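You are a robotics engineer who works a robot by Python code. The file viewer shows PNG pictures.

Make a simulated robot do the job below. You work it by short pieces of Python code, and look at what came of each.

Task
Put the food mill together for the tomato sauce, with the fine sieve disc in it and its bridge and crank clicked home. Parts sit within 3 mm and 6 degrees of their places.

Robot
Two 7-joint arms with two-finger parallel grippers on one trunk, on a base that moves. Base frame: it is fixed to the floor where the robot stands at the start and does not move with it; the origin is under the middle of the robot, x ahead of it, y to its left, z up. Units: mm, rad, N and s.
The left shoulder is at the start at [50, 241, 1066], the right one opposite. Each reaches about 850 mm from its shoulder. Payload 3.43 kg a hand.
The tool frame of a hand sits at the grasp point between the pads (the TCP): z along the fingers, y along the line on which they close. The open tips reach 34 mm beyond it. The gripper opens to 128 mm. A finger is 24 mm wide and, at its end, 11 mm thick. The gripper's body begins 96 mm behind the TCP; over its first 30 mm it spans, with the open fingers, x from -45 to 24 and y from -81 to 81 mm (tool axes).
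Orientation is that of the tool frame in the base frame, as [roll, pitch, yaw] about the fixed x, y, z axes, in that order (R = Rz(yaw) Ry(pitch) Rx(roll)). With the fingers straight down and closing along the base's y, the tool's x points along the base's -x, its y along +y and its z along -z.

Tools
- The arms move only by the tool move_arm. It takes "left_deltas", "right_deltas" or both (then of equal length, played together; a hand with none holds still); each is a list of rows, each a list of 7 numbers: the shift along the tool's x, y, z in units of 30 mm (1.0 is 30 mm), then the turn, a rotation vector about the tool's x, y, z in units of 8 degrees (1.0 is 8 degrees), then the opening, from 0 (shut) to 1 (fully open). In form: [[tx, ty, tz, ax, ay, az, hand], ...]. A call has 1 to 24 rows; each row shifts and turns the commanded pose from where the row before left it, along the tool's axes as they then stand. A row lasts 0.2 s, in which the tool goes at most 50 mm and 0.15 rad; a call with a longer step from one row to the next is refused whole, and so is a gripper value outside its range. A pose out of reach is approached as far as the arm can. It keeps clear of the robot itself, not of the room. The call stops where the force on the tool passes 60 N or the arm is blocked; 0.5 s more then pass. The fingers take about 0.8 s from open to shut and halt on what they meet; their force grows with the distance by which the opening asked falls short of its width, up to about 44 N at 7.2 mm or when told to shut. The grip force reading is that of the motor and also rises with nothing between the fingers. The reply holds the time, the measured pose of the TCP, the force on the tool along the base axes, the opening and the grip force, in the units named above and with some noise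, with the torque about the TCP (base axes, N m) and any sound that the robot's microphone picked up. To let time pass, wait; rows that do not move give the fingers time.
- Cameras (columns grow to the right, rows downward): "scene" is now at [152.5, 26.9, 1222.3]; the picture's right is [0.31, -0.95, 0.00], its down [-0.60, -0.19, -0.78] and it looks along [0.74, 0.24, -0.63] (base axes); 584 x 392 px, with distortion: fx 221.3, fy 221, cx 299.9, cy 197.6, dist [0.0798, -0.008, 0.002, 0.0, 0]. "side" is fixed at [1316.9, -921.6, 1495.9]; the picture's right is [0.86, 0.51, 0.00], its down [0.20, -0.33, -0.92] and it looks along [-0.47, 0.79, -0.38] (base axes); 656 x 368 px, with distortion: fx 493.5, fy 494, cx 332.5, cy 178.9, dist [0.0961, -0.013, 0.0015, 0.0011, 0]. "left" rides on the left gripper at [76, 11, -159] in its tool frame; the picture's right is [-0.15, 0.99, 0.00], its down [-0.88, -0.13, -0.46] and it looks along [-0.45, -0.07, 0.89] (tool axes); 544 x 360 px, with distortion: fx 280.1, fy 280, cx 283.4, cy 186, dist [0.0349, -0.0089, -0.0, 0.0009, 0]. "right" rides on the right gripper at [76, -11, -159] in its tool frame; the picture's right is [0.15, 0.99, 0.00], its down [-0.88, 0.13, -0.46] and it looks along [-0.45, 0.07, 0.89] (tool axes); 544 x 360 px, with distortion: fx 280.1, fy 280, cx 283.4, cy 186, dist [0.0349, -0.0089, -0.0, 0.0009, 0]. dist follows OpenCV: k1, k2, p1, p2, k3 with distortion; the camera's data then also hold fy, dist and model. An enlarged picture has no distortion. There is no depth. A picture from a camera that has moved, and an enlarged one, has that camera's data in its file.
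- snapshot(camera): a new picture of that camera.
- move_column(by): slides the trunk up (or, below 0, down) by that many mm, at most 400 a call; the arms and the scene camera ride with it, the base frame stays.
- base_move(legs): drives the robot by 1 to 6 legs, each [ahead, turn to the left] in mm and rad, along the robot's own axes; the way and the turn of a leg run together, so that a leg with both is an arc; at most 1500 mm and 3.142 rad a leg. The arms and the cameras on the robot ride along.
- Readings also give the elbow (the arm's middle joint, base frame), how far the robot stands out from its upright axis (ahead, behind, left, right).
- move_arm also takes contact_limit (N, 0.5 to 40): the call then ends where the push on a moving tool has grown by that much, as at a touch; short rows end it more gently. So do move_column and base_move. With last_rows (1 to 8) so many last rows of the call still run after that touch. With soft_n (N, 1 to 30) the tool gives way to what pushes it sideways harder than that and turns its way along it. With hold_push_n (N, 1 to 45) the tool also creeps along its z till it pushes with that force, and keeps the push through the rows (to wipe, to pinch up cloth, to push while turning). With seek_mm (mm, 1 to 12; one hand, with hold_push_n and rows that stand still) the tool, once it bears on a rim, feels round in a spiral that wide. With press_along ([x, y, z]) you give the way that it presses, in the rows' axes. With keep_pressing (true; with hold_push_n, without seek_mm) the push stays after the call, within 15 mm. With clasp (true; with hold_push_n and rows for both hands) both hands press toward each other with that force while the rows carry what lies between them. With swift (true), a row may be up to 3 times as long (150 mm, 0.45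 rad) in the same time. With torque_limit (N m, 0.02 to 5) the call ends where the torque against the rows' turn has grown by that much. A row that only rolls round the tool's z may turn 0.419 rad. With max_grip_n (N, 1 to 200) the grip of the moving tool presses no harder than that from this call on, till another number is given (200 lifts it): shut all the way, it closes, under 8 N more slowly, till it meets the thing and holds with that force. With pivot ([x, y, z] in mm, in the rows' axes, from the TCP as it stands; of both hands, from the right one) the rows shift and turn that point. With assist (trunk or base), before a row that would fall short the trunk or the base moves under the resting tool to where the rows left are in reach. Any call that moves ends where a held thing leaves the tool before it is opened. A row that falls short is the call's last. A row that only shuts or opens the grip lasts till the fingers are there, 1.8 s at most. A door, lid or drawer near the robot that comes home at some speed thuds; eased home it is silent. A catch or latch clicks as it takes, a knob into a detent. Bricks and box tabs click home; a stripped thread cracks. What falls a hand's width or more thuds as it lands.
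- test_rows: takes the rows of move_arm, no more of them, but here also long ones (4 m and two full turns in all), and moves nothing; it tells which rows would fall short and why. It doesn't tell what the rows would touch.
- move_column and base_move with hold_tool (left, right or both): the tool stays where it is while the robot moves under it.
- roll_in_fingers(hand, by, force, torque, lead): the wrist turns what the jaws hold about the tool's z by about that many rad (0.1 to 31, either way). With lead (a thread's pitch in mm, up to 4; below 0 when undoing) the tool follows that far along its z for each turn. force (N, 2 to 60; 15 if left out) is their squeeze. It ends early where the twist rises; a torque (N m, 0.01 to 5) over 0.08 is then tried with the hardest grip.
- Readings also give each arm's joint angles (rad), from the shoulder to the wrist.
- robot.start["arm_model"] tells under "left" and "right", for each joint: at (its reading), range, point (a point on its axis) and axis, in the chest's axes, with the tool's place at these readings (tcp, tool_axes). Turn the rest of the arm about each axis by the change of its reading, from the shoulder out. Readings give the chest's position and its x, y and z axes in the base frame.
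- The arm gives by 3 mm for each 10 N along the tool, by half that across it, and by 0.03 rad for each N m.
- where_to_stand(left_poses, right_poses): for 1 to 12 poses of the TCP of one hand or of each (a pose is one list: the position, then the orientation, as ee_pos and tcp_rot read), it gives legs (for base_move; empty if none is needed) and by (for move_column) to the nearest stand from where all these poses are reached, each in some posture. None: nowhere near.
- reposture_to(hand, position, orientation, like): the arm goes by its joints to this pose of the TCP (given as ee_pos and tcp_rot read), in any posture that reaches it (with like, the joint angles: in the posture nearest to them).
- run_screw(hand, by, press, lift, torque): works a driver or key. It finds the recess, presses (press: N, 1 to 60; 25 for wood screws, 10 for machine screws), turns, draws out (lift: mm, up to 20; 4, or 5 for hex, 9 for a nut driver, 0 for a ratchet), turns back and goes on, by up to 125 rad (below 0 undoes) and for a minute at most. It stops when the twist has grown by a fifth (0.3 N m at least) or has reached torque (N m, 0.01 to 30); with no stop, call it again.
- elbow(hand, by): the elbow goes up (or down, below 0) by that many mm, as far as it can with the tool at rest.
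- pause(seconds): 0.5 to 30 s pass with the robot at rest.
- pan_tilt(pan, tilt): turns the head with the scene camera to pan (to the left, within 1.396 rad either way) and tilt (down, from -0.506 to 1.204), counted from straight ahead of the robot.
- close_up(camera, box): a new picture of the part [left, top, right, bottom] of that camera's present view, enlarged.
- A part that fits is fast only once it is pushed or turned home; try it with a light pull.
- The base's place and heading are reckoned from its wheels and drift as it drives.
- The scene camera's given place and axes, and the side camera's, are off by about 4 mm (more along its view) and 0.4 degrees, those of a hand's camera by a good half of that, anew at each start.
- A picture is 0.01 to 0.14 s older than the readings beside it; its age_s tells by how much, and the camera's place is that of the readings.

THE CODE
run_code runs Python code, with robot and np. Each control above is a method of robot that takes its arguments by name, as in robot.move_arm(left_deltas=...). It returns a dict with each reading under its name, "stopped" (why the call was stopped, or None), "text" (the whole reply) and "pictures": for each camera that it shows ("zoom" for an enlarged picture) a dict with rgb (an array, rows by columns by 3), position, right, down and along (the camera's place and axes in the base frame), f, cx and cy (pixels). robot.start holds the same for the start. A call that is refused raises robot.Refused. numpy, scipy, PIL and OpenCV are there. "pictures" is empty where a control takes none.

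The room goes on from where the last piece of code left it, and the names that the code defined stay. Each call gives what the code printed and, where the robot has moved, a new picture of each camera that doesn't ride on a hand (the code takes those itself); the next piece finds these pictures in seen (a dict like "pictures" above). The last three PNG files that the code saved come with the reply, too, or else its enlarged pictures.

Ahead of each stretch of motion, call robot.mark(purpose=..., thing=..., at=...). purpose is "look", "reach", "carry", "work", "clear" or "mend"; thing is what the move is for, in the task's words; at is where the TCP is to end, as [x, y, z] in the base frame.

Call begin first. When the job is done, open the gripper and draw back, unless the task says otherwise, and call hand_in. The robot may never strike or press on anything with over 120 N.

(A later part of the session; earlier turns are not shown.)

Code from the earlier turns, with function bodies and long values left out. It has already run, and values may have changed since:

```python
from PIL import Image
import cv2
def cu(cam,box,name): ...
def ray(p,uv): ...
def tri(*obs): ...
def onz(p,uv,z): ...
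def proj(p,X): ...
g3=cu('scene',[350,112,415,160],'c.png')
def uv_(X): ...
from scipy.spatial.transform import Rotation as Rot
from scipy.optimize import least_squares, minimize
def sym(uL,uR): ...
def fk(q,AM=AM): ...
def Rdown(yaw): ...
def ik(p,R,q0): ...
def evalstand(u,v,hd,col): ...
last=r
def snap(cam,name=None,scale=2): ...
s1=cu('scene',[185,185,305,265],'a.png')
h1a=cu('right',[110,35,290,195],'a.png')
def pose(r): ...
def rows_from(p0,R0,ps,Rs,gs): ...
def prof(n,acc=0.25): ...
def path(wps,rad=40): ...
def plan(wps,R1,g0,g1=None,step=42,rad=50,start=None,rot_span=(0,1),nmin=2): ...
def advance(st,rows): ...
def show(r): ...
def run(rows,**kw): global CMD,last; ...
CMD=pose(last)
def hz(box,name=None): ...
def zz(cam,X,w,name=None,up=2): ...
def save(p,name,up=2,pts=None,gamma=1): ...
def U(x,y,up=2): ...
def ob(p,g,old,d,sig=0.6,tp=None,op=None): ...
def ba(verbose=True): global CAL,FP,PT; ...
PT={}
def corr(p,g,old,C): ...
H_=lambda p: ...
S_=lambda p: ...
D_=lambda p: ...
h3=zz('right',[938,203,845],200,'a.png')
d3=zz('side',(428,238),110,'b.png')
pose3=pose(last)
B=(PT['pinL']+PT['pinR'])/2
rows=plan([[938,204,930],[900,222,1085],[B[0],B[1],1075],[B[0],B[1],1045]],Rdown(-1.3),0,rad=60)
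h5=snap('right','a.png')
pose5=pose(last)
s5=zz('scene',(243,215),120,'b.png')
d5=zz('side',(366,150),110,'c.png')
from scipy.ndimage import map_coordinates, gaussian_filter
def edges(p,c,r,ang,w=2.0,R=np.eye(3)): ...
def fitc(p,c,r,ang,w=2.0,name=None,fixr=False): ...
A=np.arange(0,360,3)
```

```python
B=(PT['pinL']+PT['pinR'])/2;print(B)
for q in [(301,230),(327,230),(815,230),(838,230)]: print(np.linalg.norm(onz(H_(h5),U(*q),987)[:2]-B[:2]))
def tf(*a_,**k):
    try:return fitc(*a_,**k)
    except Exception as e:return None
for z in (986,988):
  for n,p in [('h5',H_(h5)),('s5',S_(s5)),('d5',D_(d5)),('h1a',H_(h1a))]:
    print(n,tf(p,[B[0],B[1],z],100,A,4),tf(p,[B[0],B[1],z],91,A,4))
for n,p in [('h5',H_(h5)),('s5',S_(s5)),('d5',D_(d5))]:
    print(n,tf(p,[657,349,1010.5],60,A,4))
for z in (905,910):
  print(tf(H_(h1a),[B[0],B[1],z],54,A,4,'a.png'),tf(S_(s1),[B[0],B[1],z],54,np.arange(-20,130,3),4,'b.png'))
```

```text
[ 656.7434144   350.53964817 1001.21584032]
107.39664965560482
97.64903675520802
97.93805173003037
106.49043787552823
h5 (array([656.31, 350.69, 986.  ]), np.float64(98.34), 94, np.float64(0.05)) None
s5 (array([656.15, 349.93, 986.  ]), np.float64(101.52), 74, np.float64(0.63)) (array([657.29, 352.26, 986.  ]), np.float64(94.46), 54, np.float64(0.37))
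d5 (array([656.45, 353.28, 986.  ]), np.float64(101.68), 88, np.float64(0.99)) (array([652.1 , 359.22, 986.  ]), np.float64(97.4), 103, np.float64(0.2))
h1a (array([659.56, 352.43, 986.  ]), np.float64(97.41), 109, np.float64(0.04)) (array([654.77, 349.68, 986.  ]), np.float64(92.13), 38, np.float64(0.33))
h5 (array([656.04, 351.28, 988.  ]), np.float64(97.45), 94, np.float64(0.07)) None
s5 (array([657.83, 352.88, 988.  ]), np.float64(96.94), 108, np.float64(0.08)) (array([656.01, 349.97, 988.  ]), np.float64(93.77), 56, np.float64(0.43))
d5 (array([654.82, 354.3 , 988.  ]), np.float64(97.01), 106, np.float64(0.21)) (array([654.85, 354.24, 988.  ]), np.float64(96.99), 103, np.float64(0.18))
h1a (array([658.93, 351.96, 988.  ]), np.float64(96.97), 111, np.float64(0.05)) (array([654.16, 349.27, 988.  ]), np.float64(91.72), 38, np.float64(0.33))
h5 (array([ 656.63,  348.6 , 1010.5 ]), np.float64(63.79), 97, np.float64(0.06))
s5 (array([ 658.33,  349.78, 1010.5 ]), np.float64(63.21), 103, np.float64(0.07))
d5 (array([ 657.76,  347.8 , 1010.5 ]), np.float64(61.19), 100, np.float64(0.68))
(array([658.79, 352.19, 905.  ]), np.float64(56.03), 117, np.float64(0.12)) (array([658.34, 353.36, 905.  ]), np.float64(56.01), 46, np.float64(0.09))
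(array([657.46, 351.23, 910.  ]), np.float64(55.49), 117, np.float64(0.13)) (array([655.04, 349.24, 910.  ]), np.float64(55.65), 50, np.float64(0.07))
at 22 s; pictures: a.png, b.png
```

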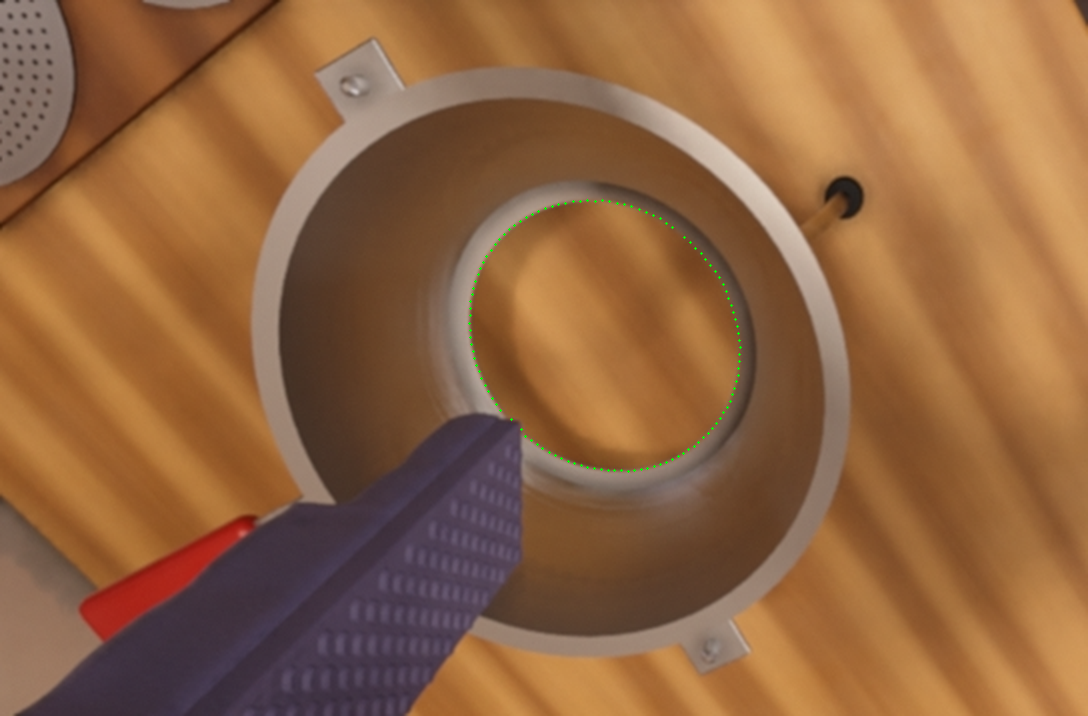

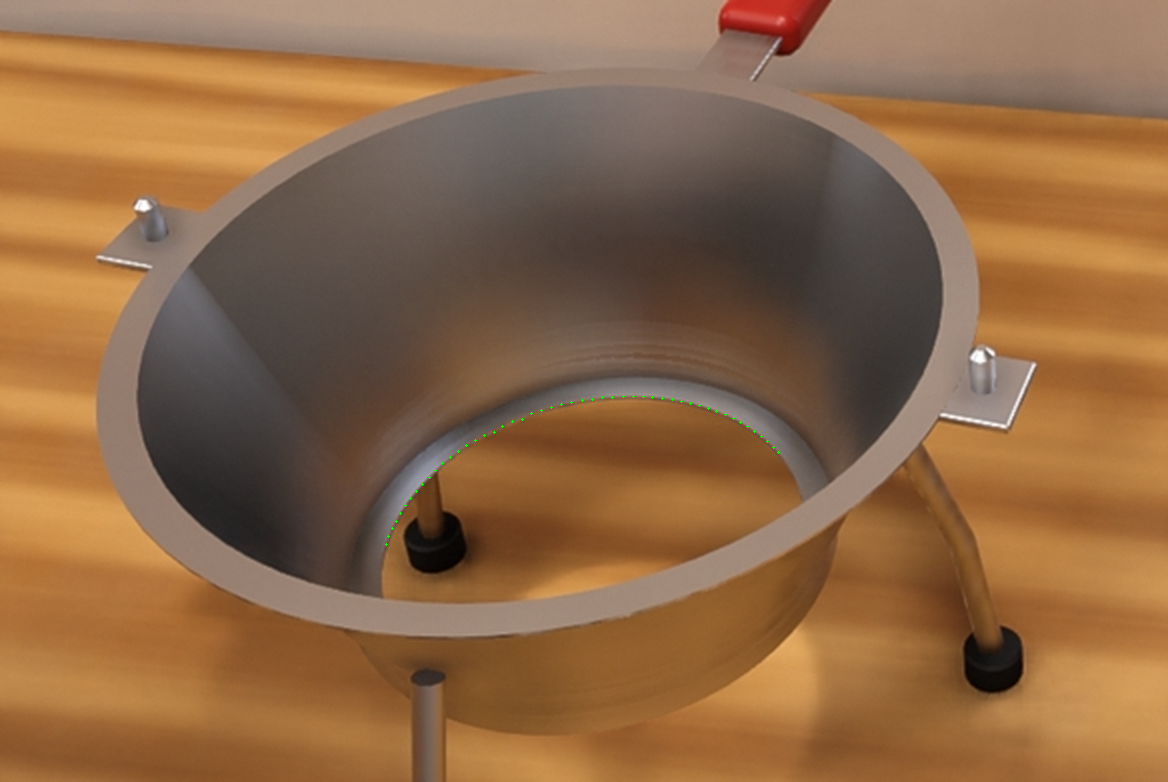

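```python
def go(wps,R1,g0,g1=None,kw={},**k):
    global CMD
    CMD=pose(last)
    rows=plan(wps,R1,g0,g1,**k);print('rows',len(rows))
    return run(rows,**kw)
go([[657.2,352.1,1010],[657.2,352.1,968]],pose(last)[1],0,step=25)
h6=snap('right','a.png');pose6=pose(last)
s6=zz('scene',(243,215),120,'b.png')
print(tf(H_(h6),[657,352,pose6[0][2]-34.6],63.3,A,3),tf(H_(h6),[656,351.7,989],97,A,3))
```

```text
rows 5
t: 23.5
right_ee_pos: [660.1, 352.1, 968.3]
right_tcp_rot: [-3.137, -0.003, 1.838]
right_ft_force: [-1.2, -1.5, -0.2]
right_wrist_torque: [-0.01, -0.02, 0.03]
right_opening: 20.6
right_grasp_force: 43.4
right_joint angles: [1.862, 0.634, -1.979, 1.398, -1.293, 1.386, 0.164]
right_elbow: [769.3, 76.5, 1249.7]
right joints allow a turn about the tool's z of: [2.967, -3.142]
robot x, y, heading: [291.7, -108.3, 1.315]
chest position: [294.0, -112.3, 1185.5]
cmd [657.2 352.1 968. ] err [2.9 0.  0.3] [0. 0. 0.]
(array([658.95, 351.71, 933.7 ]), np.float64(63.0), 94, np.float64(0.06)) (array([656.26, 350.8 , 989.  ]), np.float64(97.66), 65, np.float64(0.04))
at 23 s; pictures: scene, side, a.png, b.png
```

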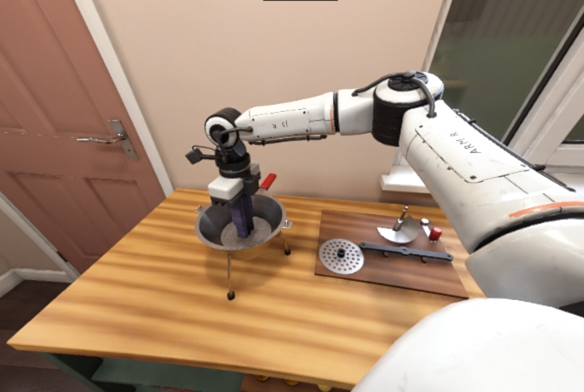

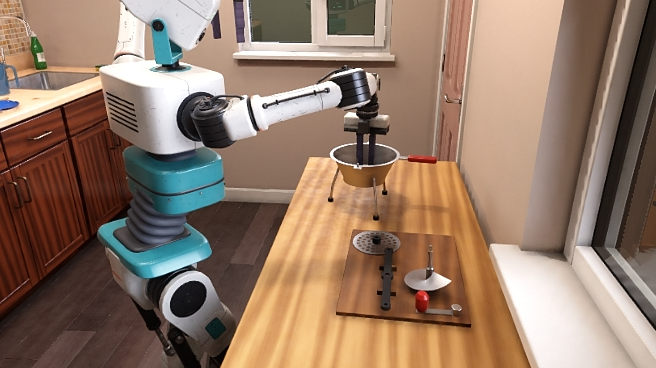

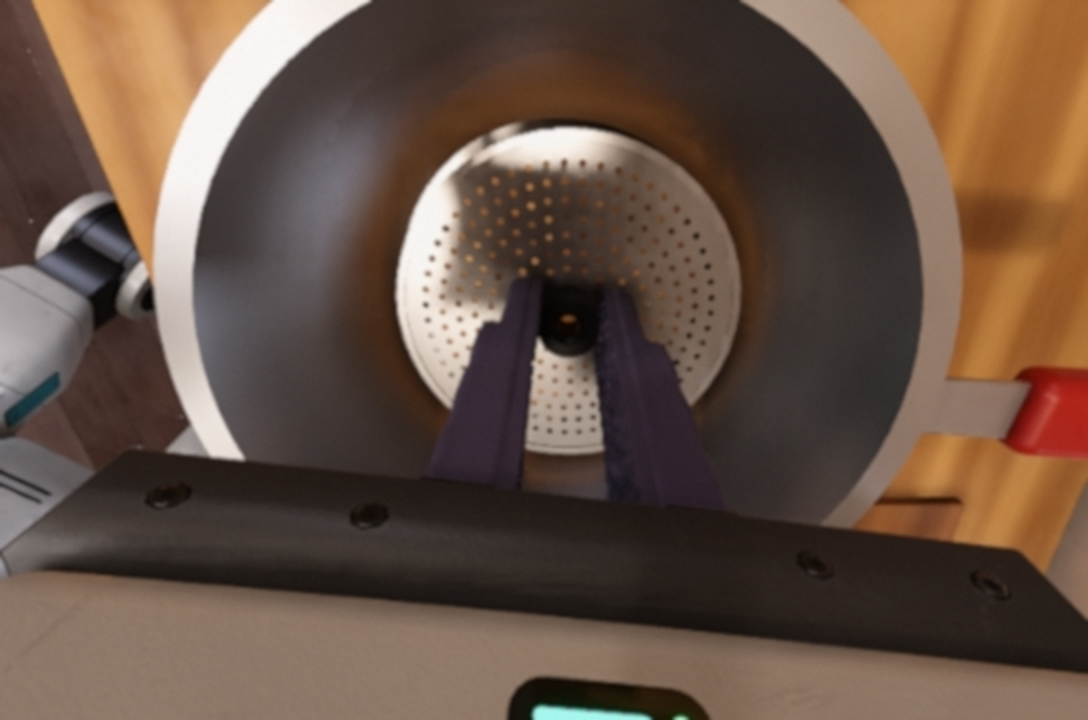

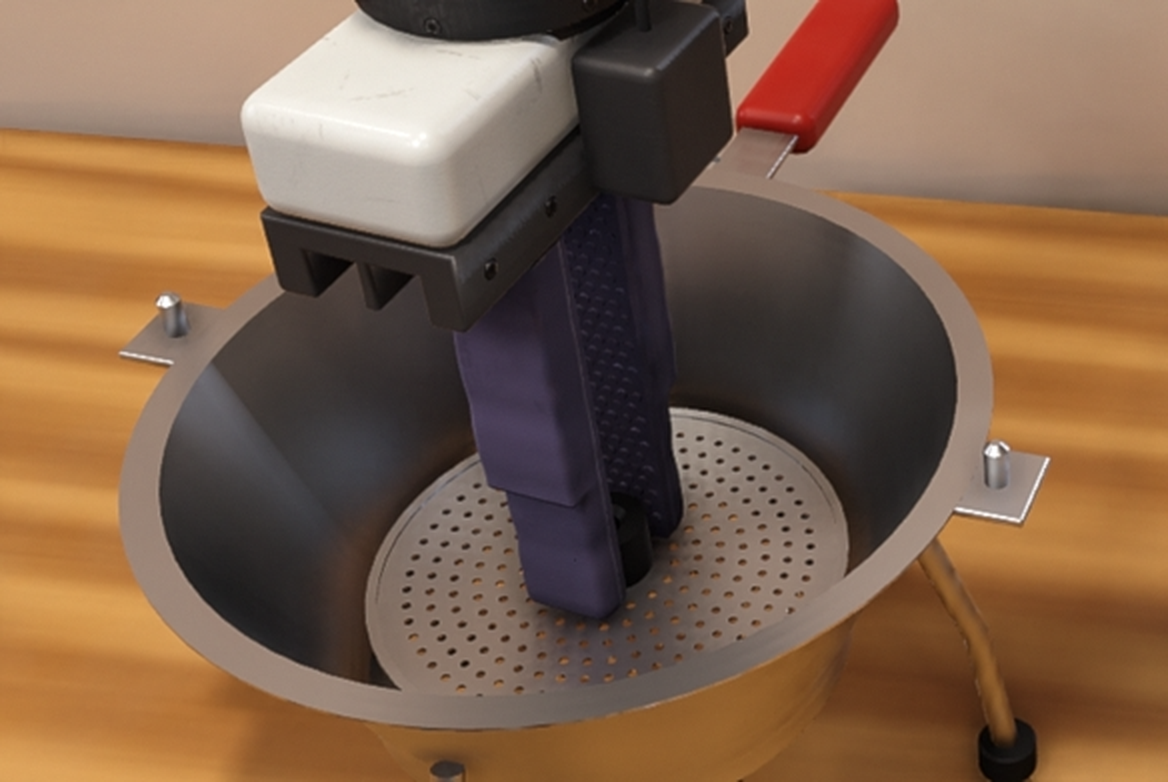

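```python
go([[658.0,351.7,962],[657.9,351.7,943]],pose(last)[1],0,step=4,rad=3,kw=dict(contact_limit=5))
h7=snap('right','a.png');pose7=pose(last)
s7=zz('scene',(243,225),120,'b.png')
print(tf(H_(h7),[657,352,pose7[0][2]-34.6],63.3,A,3),tf(H_(h7),[656,351.7,989],97,A,3))
```

```text
rows 9
t: 25.9
right_ee_pos: [655.8, 352.4, 945.7]
right_tcp_rot: [-3.137, -0.003, 1.838]
right_ft_force: [-0.3, -0.6, 0.9]
right_wrist_torque: [0.04, -0.04, 0.0]
right_opening: 20.6
right_grasp_force: 44.2
right_joint angles: [1.824, 0.627, -1.986, 1.4, -1.316, 1.349, 0.176]
right_elbow: [763.7, 78.4, 1242.3]
right joints allow a turn about the tool's z of: [2.967, -3.142]
robot x, y, heading: [291.7, -108.2, 1.315]
chest position: [293.9, -112.4, 1185.4]
stopped in row 9 (right hand): the force on the tool changed by as much as was asked; the commanded pose now lies on the row's line, as far along as the tool got
cmd [657.9 351.7 943. ] err [-2.1  0.7  2.7] [0. 0. 0.]
(array([655.52, 351.76, 911.1 ]), np.float64(63.34), 85, np.float64(0.13)) (array([656.28, 350.48, 989.  ]), np.float64(97.87), 57, np.float64(0.04))
at 26 s; pictures: scene, side, a.png, b.png
```

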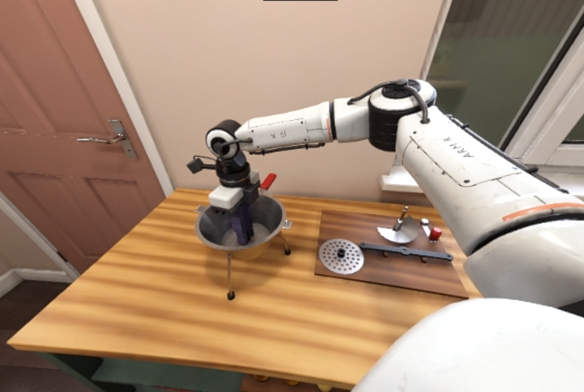

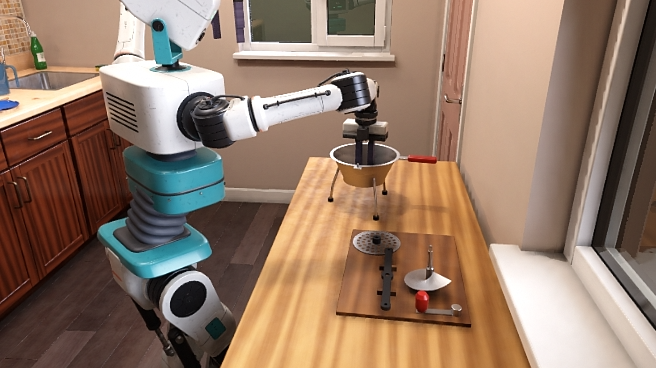

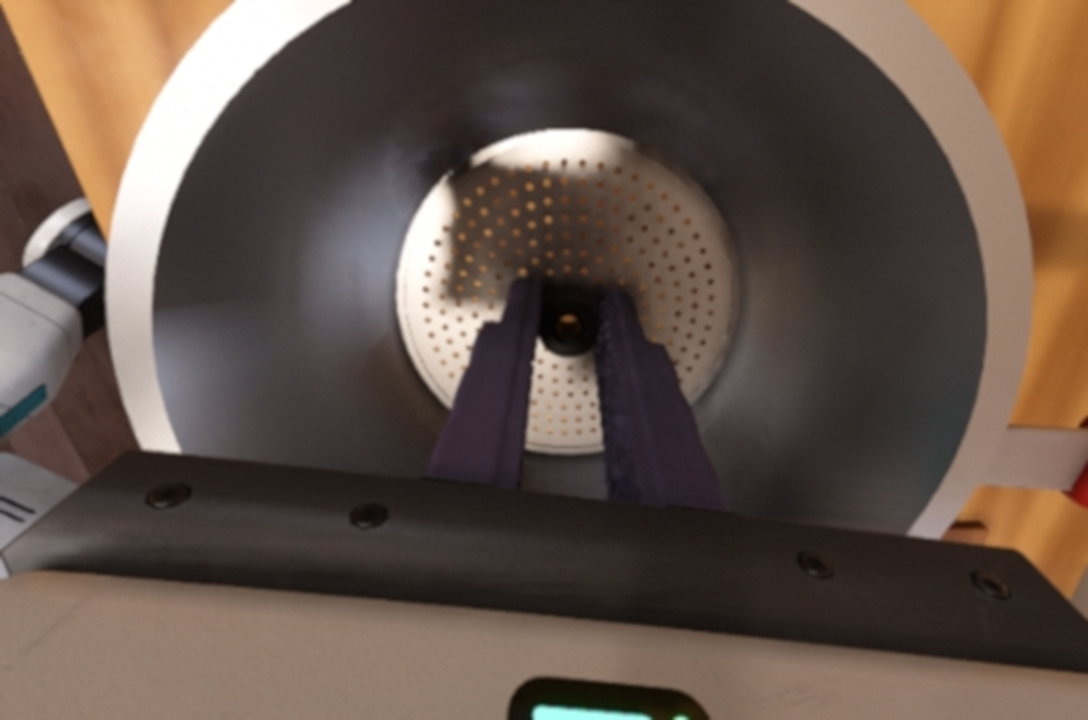

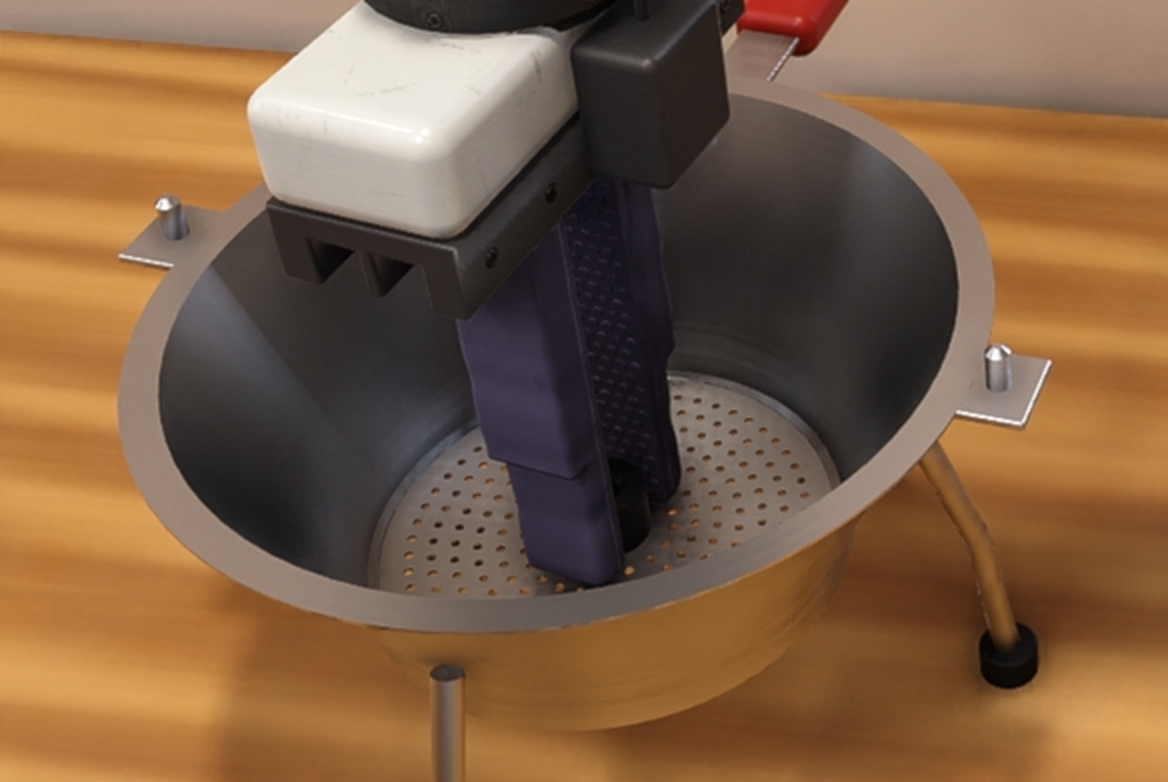

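```python
robot.mark(purpose='clear',thing='fine sieve disc',at=[656,352,1040])
CMD=pose(last)
rows=[[0,0,0,0,0,0,0.3]]+plan([[656,352,1040]],CMD[1],0.3,step=35)
run(rows)
h8=snap('right');pose8=pose(last)
h8a=zz('right',[656,351,915],180);save(h8a,'a.png',gamma=.6)
s8=zz('scene',(243,222),110,'b.png')
print(tf(H_(h8a),[656,351,911],63.3,A,3),tf(H_(h8),[656,351.7,989],97,A,3),tf(S_(s8),[656,351.7,989],97,A,3))
```

```text
t: 27.5
right_ee_pos: [656.6, 351.1, 1040.2]
right_tcp_rot: [-3.137, -0.005, 1.84]
right_ft_force: [-0.5, 0.3, 1.0]
right_wrist_torque: [0.03, 0.03, -0.01]
right_opening: 38.8
right_grasp_force: 0.2
right_joint angles: [1.962, 0.625, -1.909, 1.363, -1.239, 1.536, 0.152]
right_elbow: [763.0, 68.8, 1280.6]
right joints allow a turn about the tool's z of: [2.967, -3.142]
robot x, y, heading: [291.7, -108.3, 1.315]
chest position: [293.9, -112.3, 1185.5]
cmd [ 656.  352. 1040.] err [ 0.6 -0.9  0.2] [0.0019 0.0005 0.002 ]
(array([655.52, 352.2 , 911.  ]), np.float64(63.33), 77, np.float64(0.1)) (array([655.6 , 351.15, 989.  ]), np.float64(96.98), 90, np.float64(0.06)) (array([656.95, 351.76, 989.  ]), np.float64(96.66), 105, np.float64(0.07))
at 28 s; pictures: scene, side, a.png, b.png
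```

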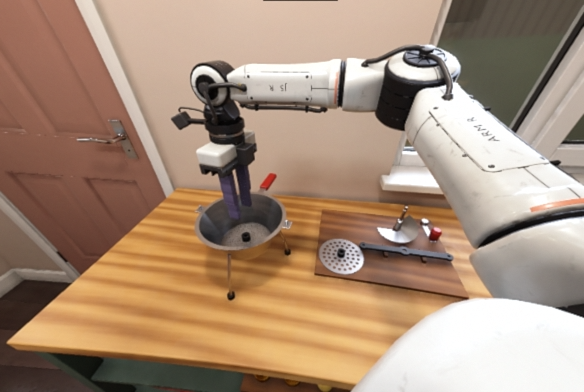

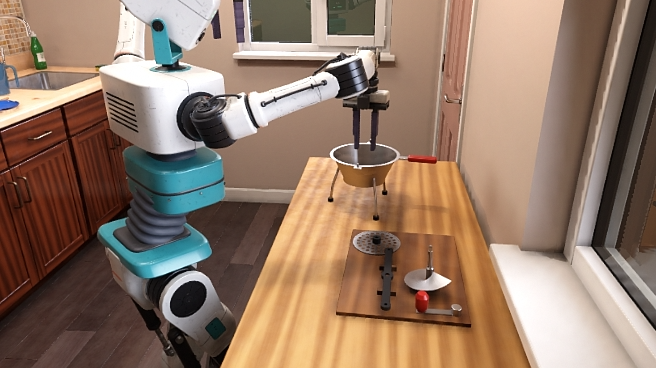

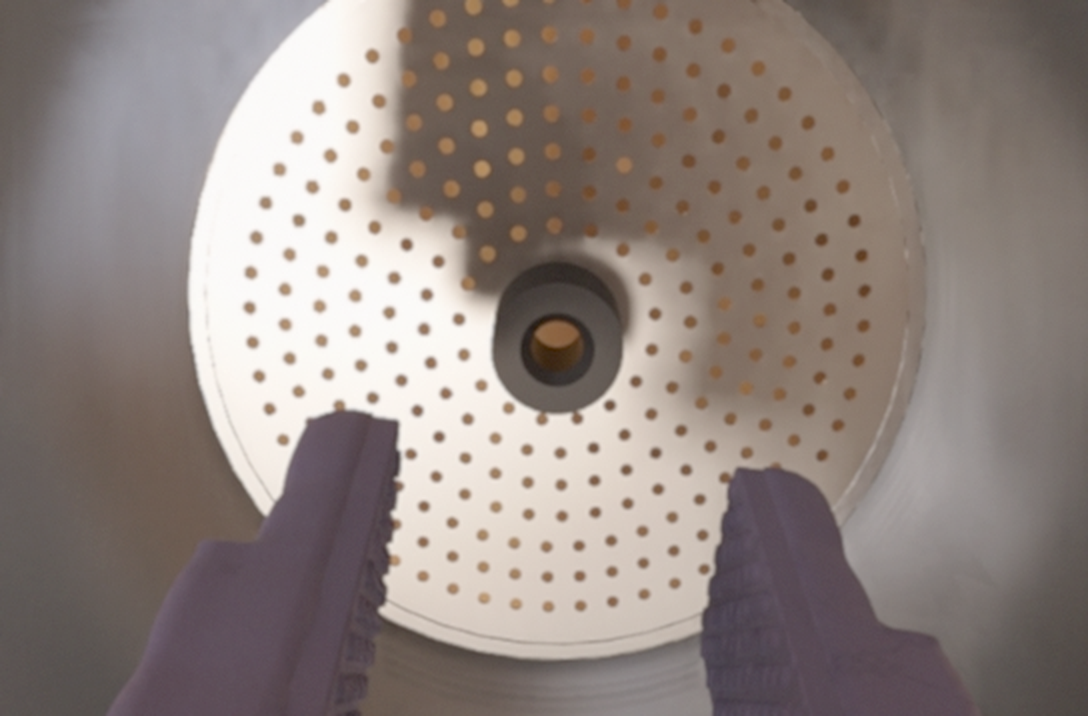

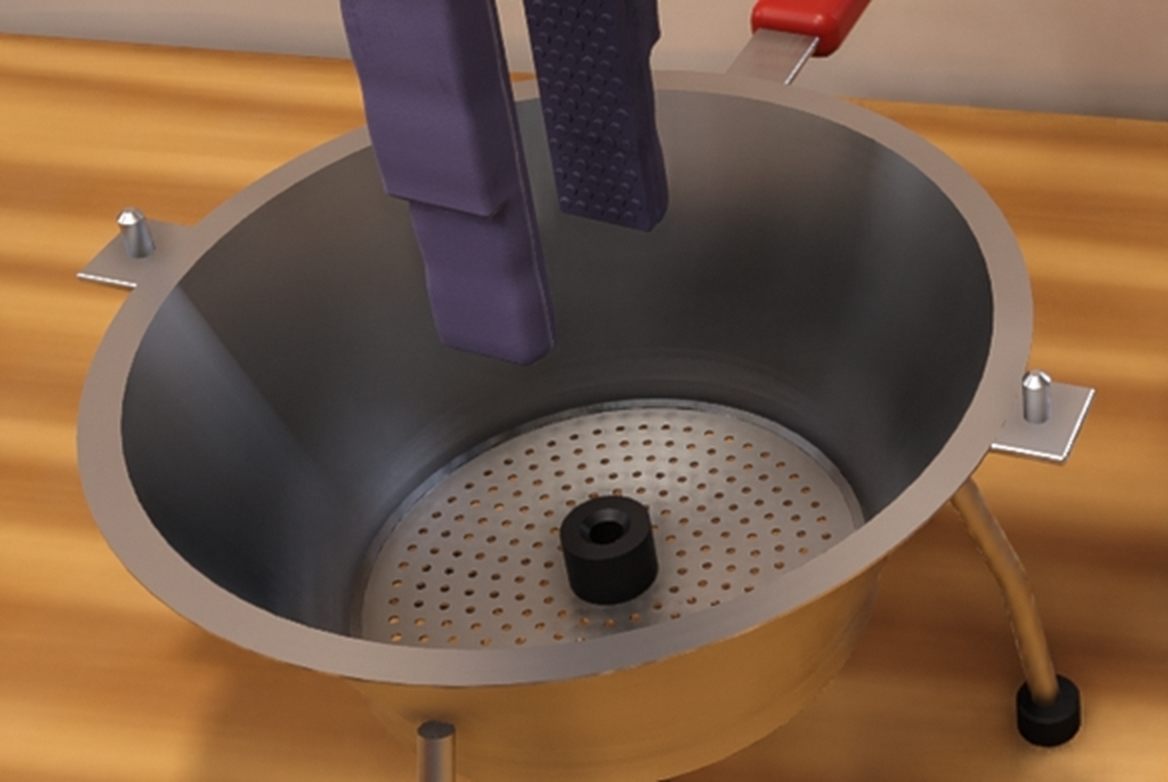

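```python
ob(h8a,'hand',0,{'hub':U(558,347)},.3);ob(s8,'scene',0,{'hub':U(605,526),'pinL':U(129,212),'pinR':U(1037,375)},.4)
ob(s8,'scene',0,{'S+-':U(387,193),'S--':U(491,217)},.5,pose8,38.8)
print(tri((H_(h8a),U(558,347)),(S_(s8),U(605,526))))
robot.mark(purpose='reach',thing='blade shaft of the food mill',at=[1003,37.2,920])
go([[660,349,1075],[1003,37.2,1050],[1003,37.2,985]],Rdown(-1.3),0.3,rad=50)
pose9=pose(last)
h9=zz('right',[1003,37,900],220,'a.png');h9a=zz('right',[1003,37,933],90,'b.png');d9=zz('side',(430,262),140,'c.png')
```

```text
(array([655.9, 352.3, 925.6]), [0.5, 0.5])
rows 18
t: 31.6
right_ee_pos: [1004.3, 38.3, 988.3]
right_tcp_rot: [3.141, 0.003, 1.841]
right_ft_force: [0.0, 0.5, 0.2]
right_wrist_torque: [-0.03, 0.01, 0.02]
right_opening: 38.8
right_grasp_force: 0.1
right_joint angles: [2.241, 1.665, -2.039, 1.396, -1.667, 1.758, -0.791]
right_elbow: [838.4, -207.3, 1173.4]
right joints allow a turn about the tool's z of: [3.665, -2.094]
robot x, y, heading: [291.7, -108.3, 1.315]
chest position: [293.9, -112.4, 1185.5]
cmd [1003.    37.2  985. ] err [1.3 1.1 3.3] [-0.0027 -0.0014 -0.0006]
at 32 s; pictures: scene, side, a.png, b.png, c.png
```

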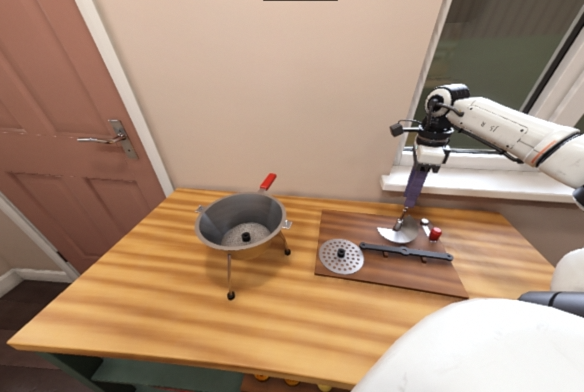

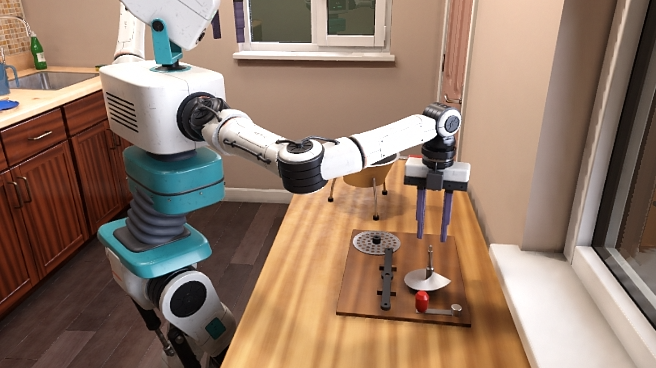

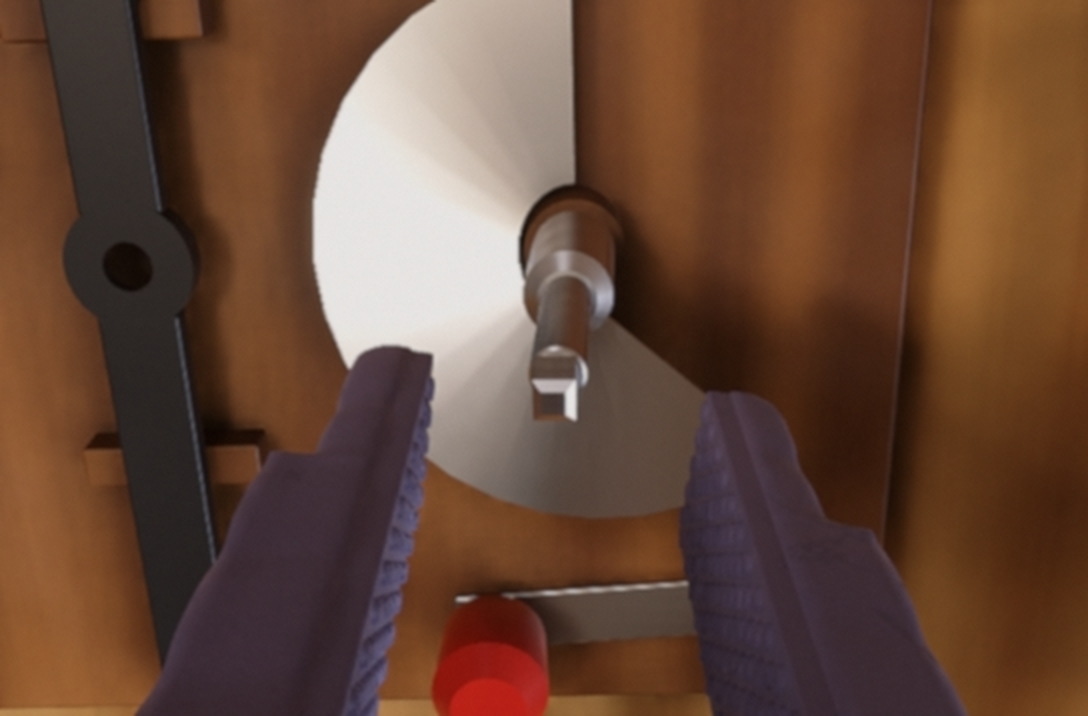

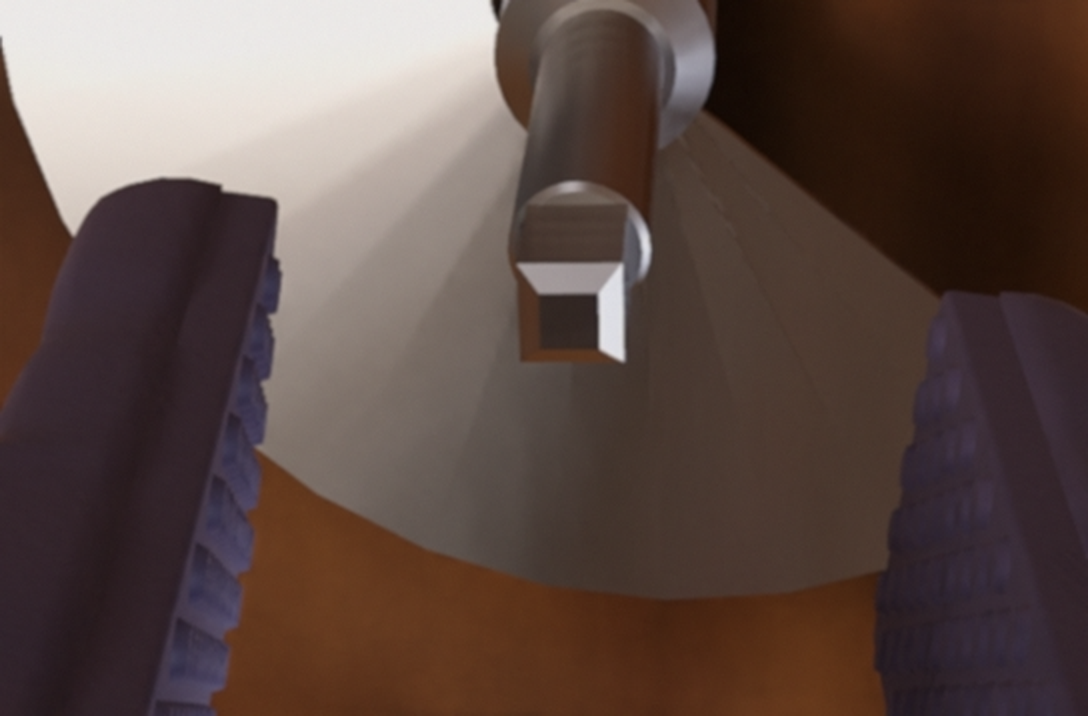

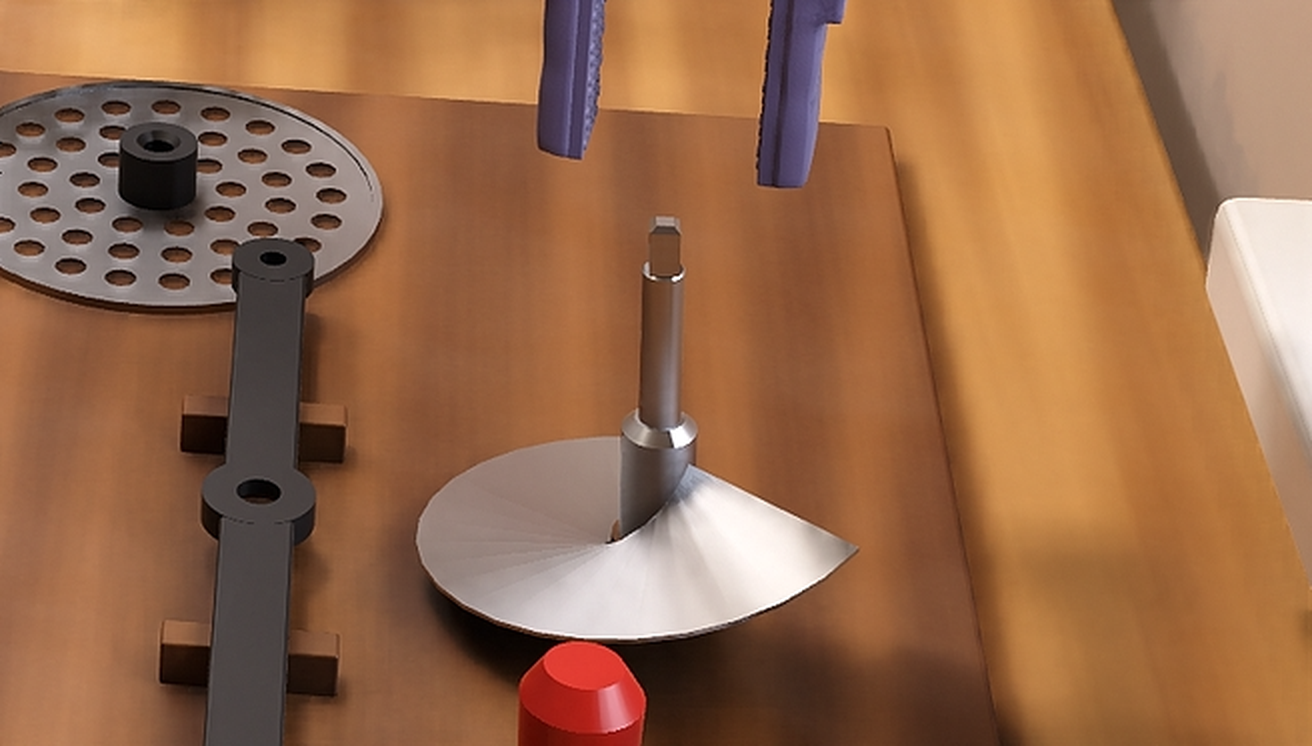

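```python
ob(h9a,'hand',0,{'shaft':U(569,321)},.3);ob(h9,'hand',0,{'bM':U(127,266)},.3);ob(d9,'side',1,{'shaft':U(665,221),'bM':U(258,491),'bL':U(272,259),'knob':U(583,665),'btip':U(858,547)},.4)
ob(d9,'side',1,{'S-+':U(842,23)},.5,pose9,38.8)
h9f=snap('right','a.png')
ba()
cs=np.array([onz(H_(h9a),U(*q),931) for q in [(516,263),(623,262),(626,362),(521,361)]]);print(cs.round(2),cs.mean(0))
for i in range(4):
    e=cs[(i+1)%4]-cs[i];print(np.linalg.norm(e).round(2),np.degrees(np.arctan2(e[1],e[0]))%90)
e=onz(H_(h9),U(573,5),836)-onz(H_(h9),U(575,180),836);print(np.degrees(np.arctan2(e[1],e[0])))
e=onz(H_(h9),U(685,583),834)-onz(H_(h9),U(458,599),834);print('crank arm',np.degrees(np.arctan2(e[1],e[0])))
print('collar',tri((H_(h9),U(569,292)),(D_(d9),U(659,430))))
```

```text
hand [-2.3  1.3 -0.7] [-0.006   0.      0.0052]
scene [ 1.4 -0.8  6.5] [-0.0056  0.0048 -0.0052]
side [ 1.5 -0.1 -3. ] [-0.0019 -0.0047  0.003 ]
T [-13.9  16.5   0.6] [0.0352 0.0003 0.0003]
finger [ 12.   16.1 -10.4  11.9   6.   33.6] cost 51.125923955871855 270
bL [870.6 101.8 849. ] [0.3 0.3 0.9]
bM [917.8   0.8 849.1] [0.3 0.3 0.9]
bR [ 965.5 -101.1  849. ] [0.8 0.5 1.1]
blow [981.2  94.4 835.6] [2.  0.5 1.8]
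btip [1060.5   24.7  870.8] [0.4 0.5 0.9]
c1 [719.7 177.6 826.8] [0.5 0.5 1. ]
c2 [ 876.9 -156.1  828.1] [1.  0.7 1.3]
c3 [972.1 295.7 828.1] [0.4 0.5 1. ]
c4 [1128.3  -38.7  828.8] [0.9 0.6 1.1]
chub [1090.9  -24.   845.5] [0.5 0.6 1. ]
coarse [812.9 144.6 847.4] [0.4 0.4 0.9]
fine [938.1 203.1 847.3] [0.2 0.3 0.9]
hub [655.9 352.5 925.3] [0.3 0.4 1.1]
knob [1027.4  -58.   875.1] [0.4 0.4 0.9]
pinL [ 619.1  456.4 1000.7] [0.6 0.9 1.1]
pinR [ 694.   245.6 1000.8] [0.3 0.4 0.9]
shaft [1002.7   37.2  933.6] [0.3 0.3 0.9]
[('hand', 'pinL', [2.9, 2.1]), ('hand', 'S++', [-1.3, -0.1])]
[[ 998.03   38.45  931.  ]
 [1004.59   41.38  931.  ]
 [1007.66   34.96  931.  ]
 [1001.08   32.18  931.  ]] [1002.84040737   36.74233771  931.        ]
7.18 24.069822634373832
7.12 25.576497258413596
7.15 22.92636879867152
6.97 25.88890651930984
114.5886459823502
crank arm 28.026401549356155
collar (array([1004.4,   40.4,  875. ]), [0.1, 0.1])
at 32 s; pictures: a.png
```

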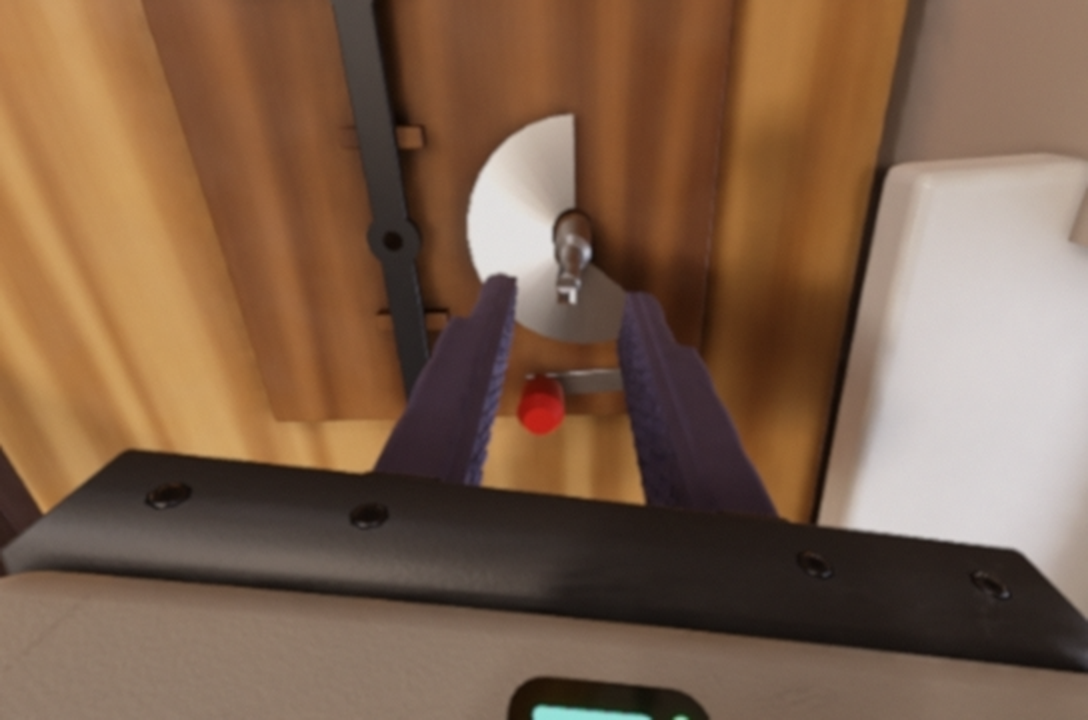

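```python
def rectv(p,c,z0,z1,half=16,k=10):
    # picture resampled on the vertical plane through c that faces the camera
    d=np.array(c[:2])-p['position'][:2];d/=np.linalg.norm(d);e=np.array([d[1],-d[0],0])
    ss=np.arange(-half,half+1e-6,1/k);zs=np.arange(z1,z0-1e-6,-1/k)
    X=np.array([c[0],c[1],0])+ss[None,:,None]*e+zs[:,None,None]*np.array([0,0,1.])
    q=proj(p,X.reshape(-1,3)).reshape(len(zs),len(ss),2).astype(np.float32)
    return cv2.remap(p['rgb'],q[...,0],q[...,1],cv2.INTER_CUBIC),e
def strip(ps,c,z0,z1,name,half=16,k=10,gamma=.8):
    ims=[]
    for p in ps:
        im,e=rectv(p,c,z0,z1,half,k);im=(255*(im/255.)**gamma).astype(np.uint8);print('right dir',e.round(3))
        im[::4,half*k]=(0,255,0)
        for z in range(int(np.ceil(z0/10))*10,int(z1),10):
            y=int((z1-z)*k);cv2.line(im,(0,y),(12,y),(0,255,0),1);cv2.putText(im,str(z),(14,y+4),0,.4,(0,255,0))
        ims.append(im)
    Image.fromarray(np.hstack(ims)).save(name)
s9=zz('scene',(402,220),70);d9a=zz('side',(430,262),100)
strip([S_(s9),D_(d9a),corr(g3,'scene',1,CAL),H_(h9)],PT['shaft'],835,945,'a.png',k=8)
```

```text
right dir [ 0.049 -0.999  0.   ]
right dir [0.938 0.347 0.   ]
right dir [ 0.019 -1.     0.   ]
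right dir [-0.915 -0.404  0.   ]
at 32 s; pictures: a.png
```

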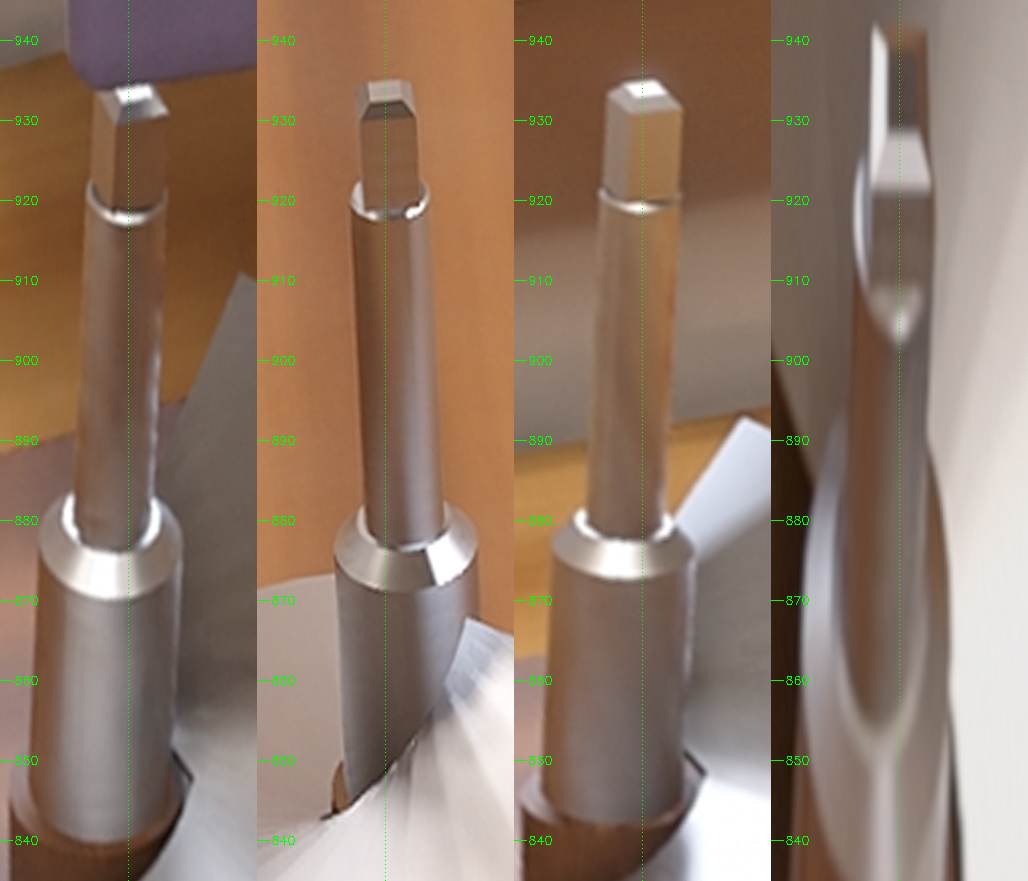

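```python
def tiltR(zdir,R):
    zdir=np.array(zdir,float);zdir/=np.linalg.norm(zdir);ax=np.cross(R[:,2],zdir);s=np.linalg.norm(ax)
    return Rot.from_rotvec(ax/s*np.arcsin(s)).as_matrix()@R
Rb=tiltR([.0328,.0467,-1],Rdown(-1.3))
go([[1002.2,36.5,955],[1003.2,37.9,919]],Rb,0.3,0.2,step=20)
def aim(X):
    p,R=pose(last);return (R.T@(np.array(X)-p)).round(2)
print(aim([1003.2,37.9,919]),aim([1004.3,39.4,886]))
h10=zz('right',[1003,37,900],200,'a.png');d10=zz('side',(430,255),110,'b.png')
```

```text
rows 5
t: 32.9
right_ee_pos: [1003.0, 36.2, 917.9]
right_tcp_rot: [3.094, -0.031, 1.842]
right_ft_force: [0.5, 0.4, 0.0]
right_wrist_torque: [0.01, 0.02, -0.02]
right_opening: 27.2
right_grasp_force: 0.0
right_joint angles: [2.129, 1.737, -2.124, 1.471, -1.672, 1.504, -0.768]
right_elbow: [830.3, -227.2, 1159.9]
right joints allow a turn about the tool's z of: [3.665, -2.094]
robot x, y, heading: [291.7, -108.2, 1.315]
chest position: [293.9, -112.3, 1185.5]
cmd [1003.2   37.9  919. ] err [-0.2 -1.7 -1.1] [-0.004  -0.0048 -0.0005]
[ 1.62  0.7  -1.02] [ 1.74  0.59 32.03]
at 33 s; pictures: scene, side, a.png, b.png
```

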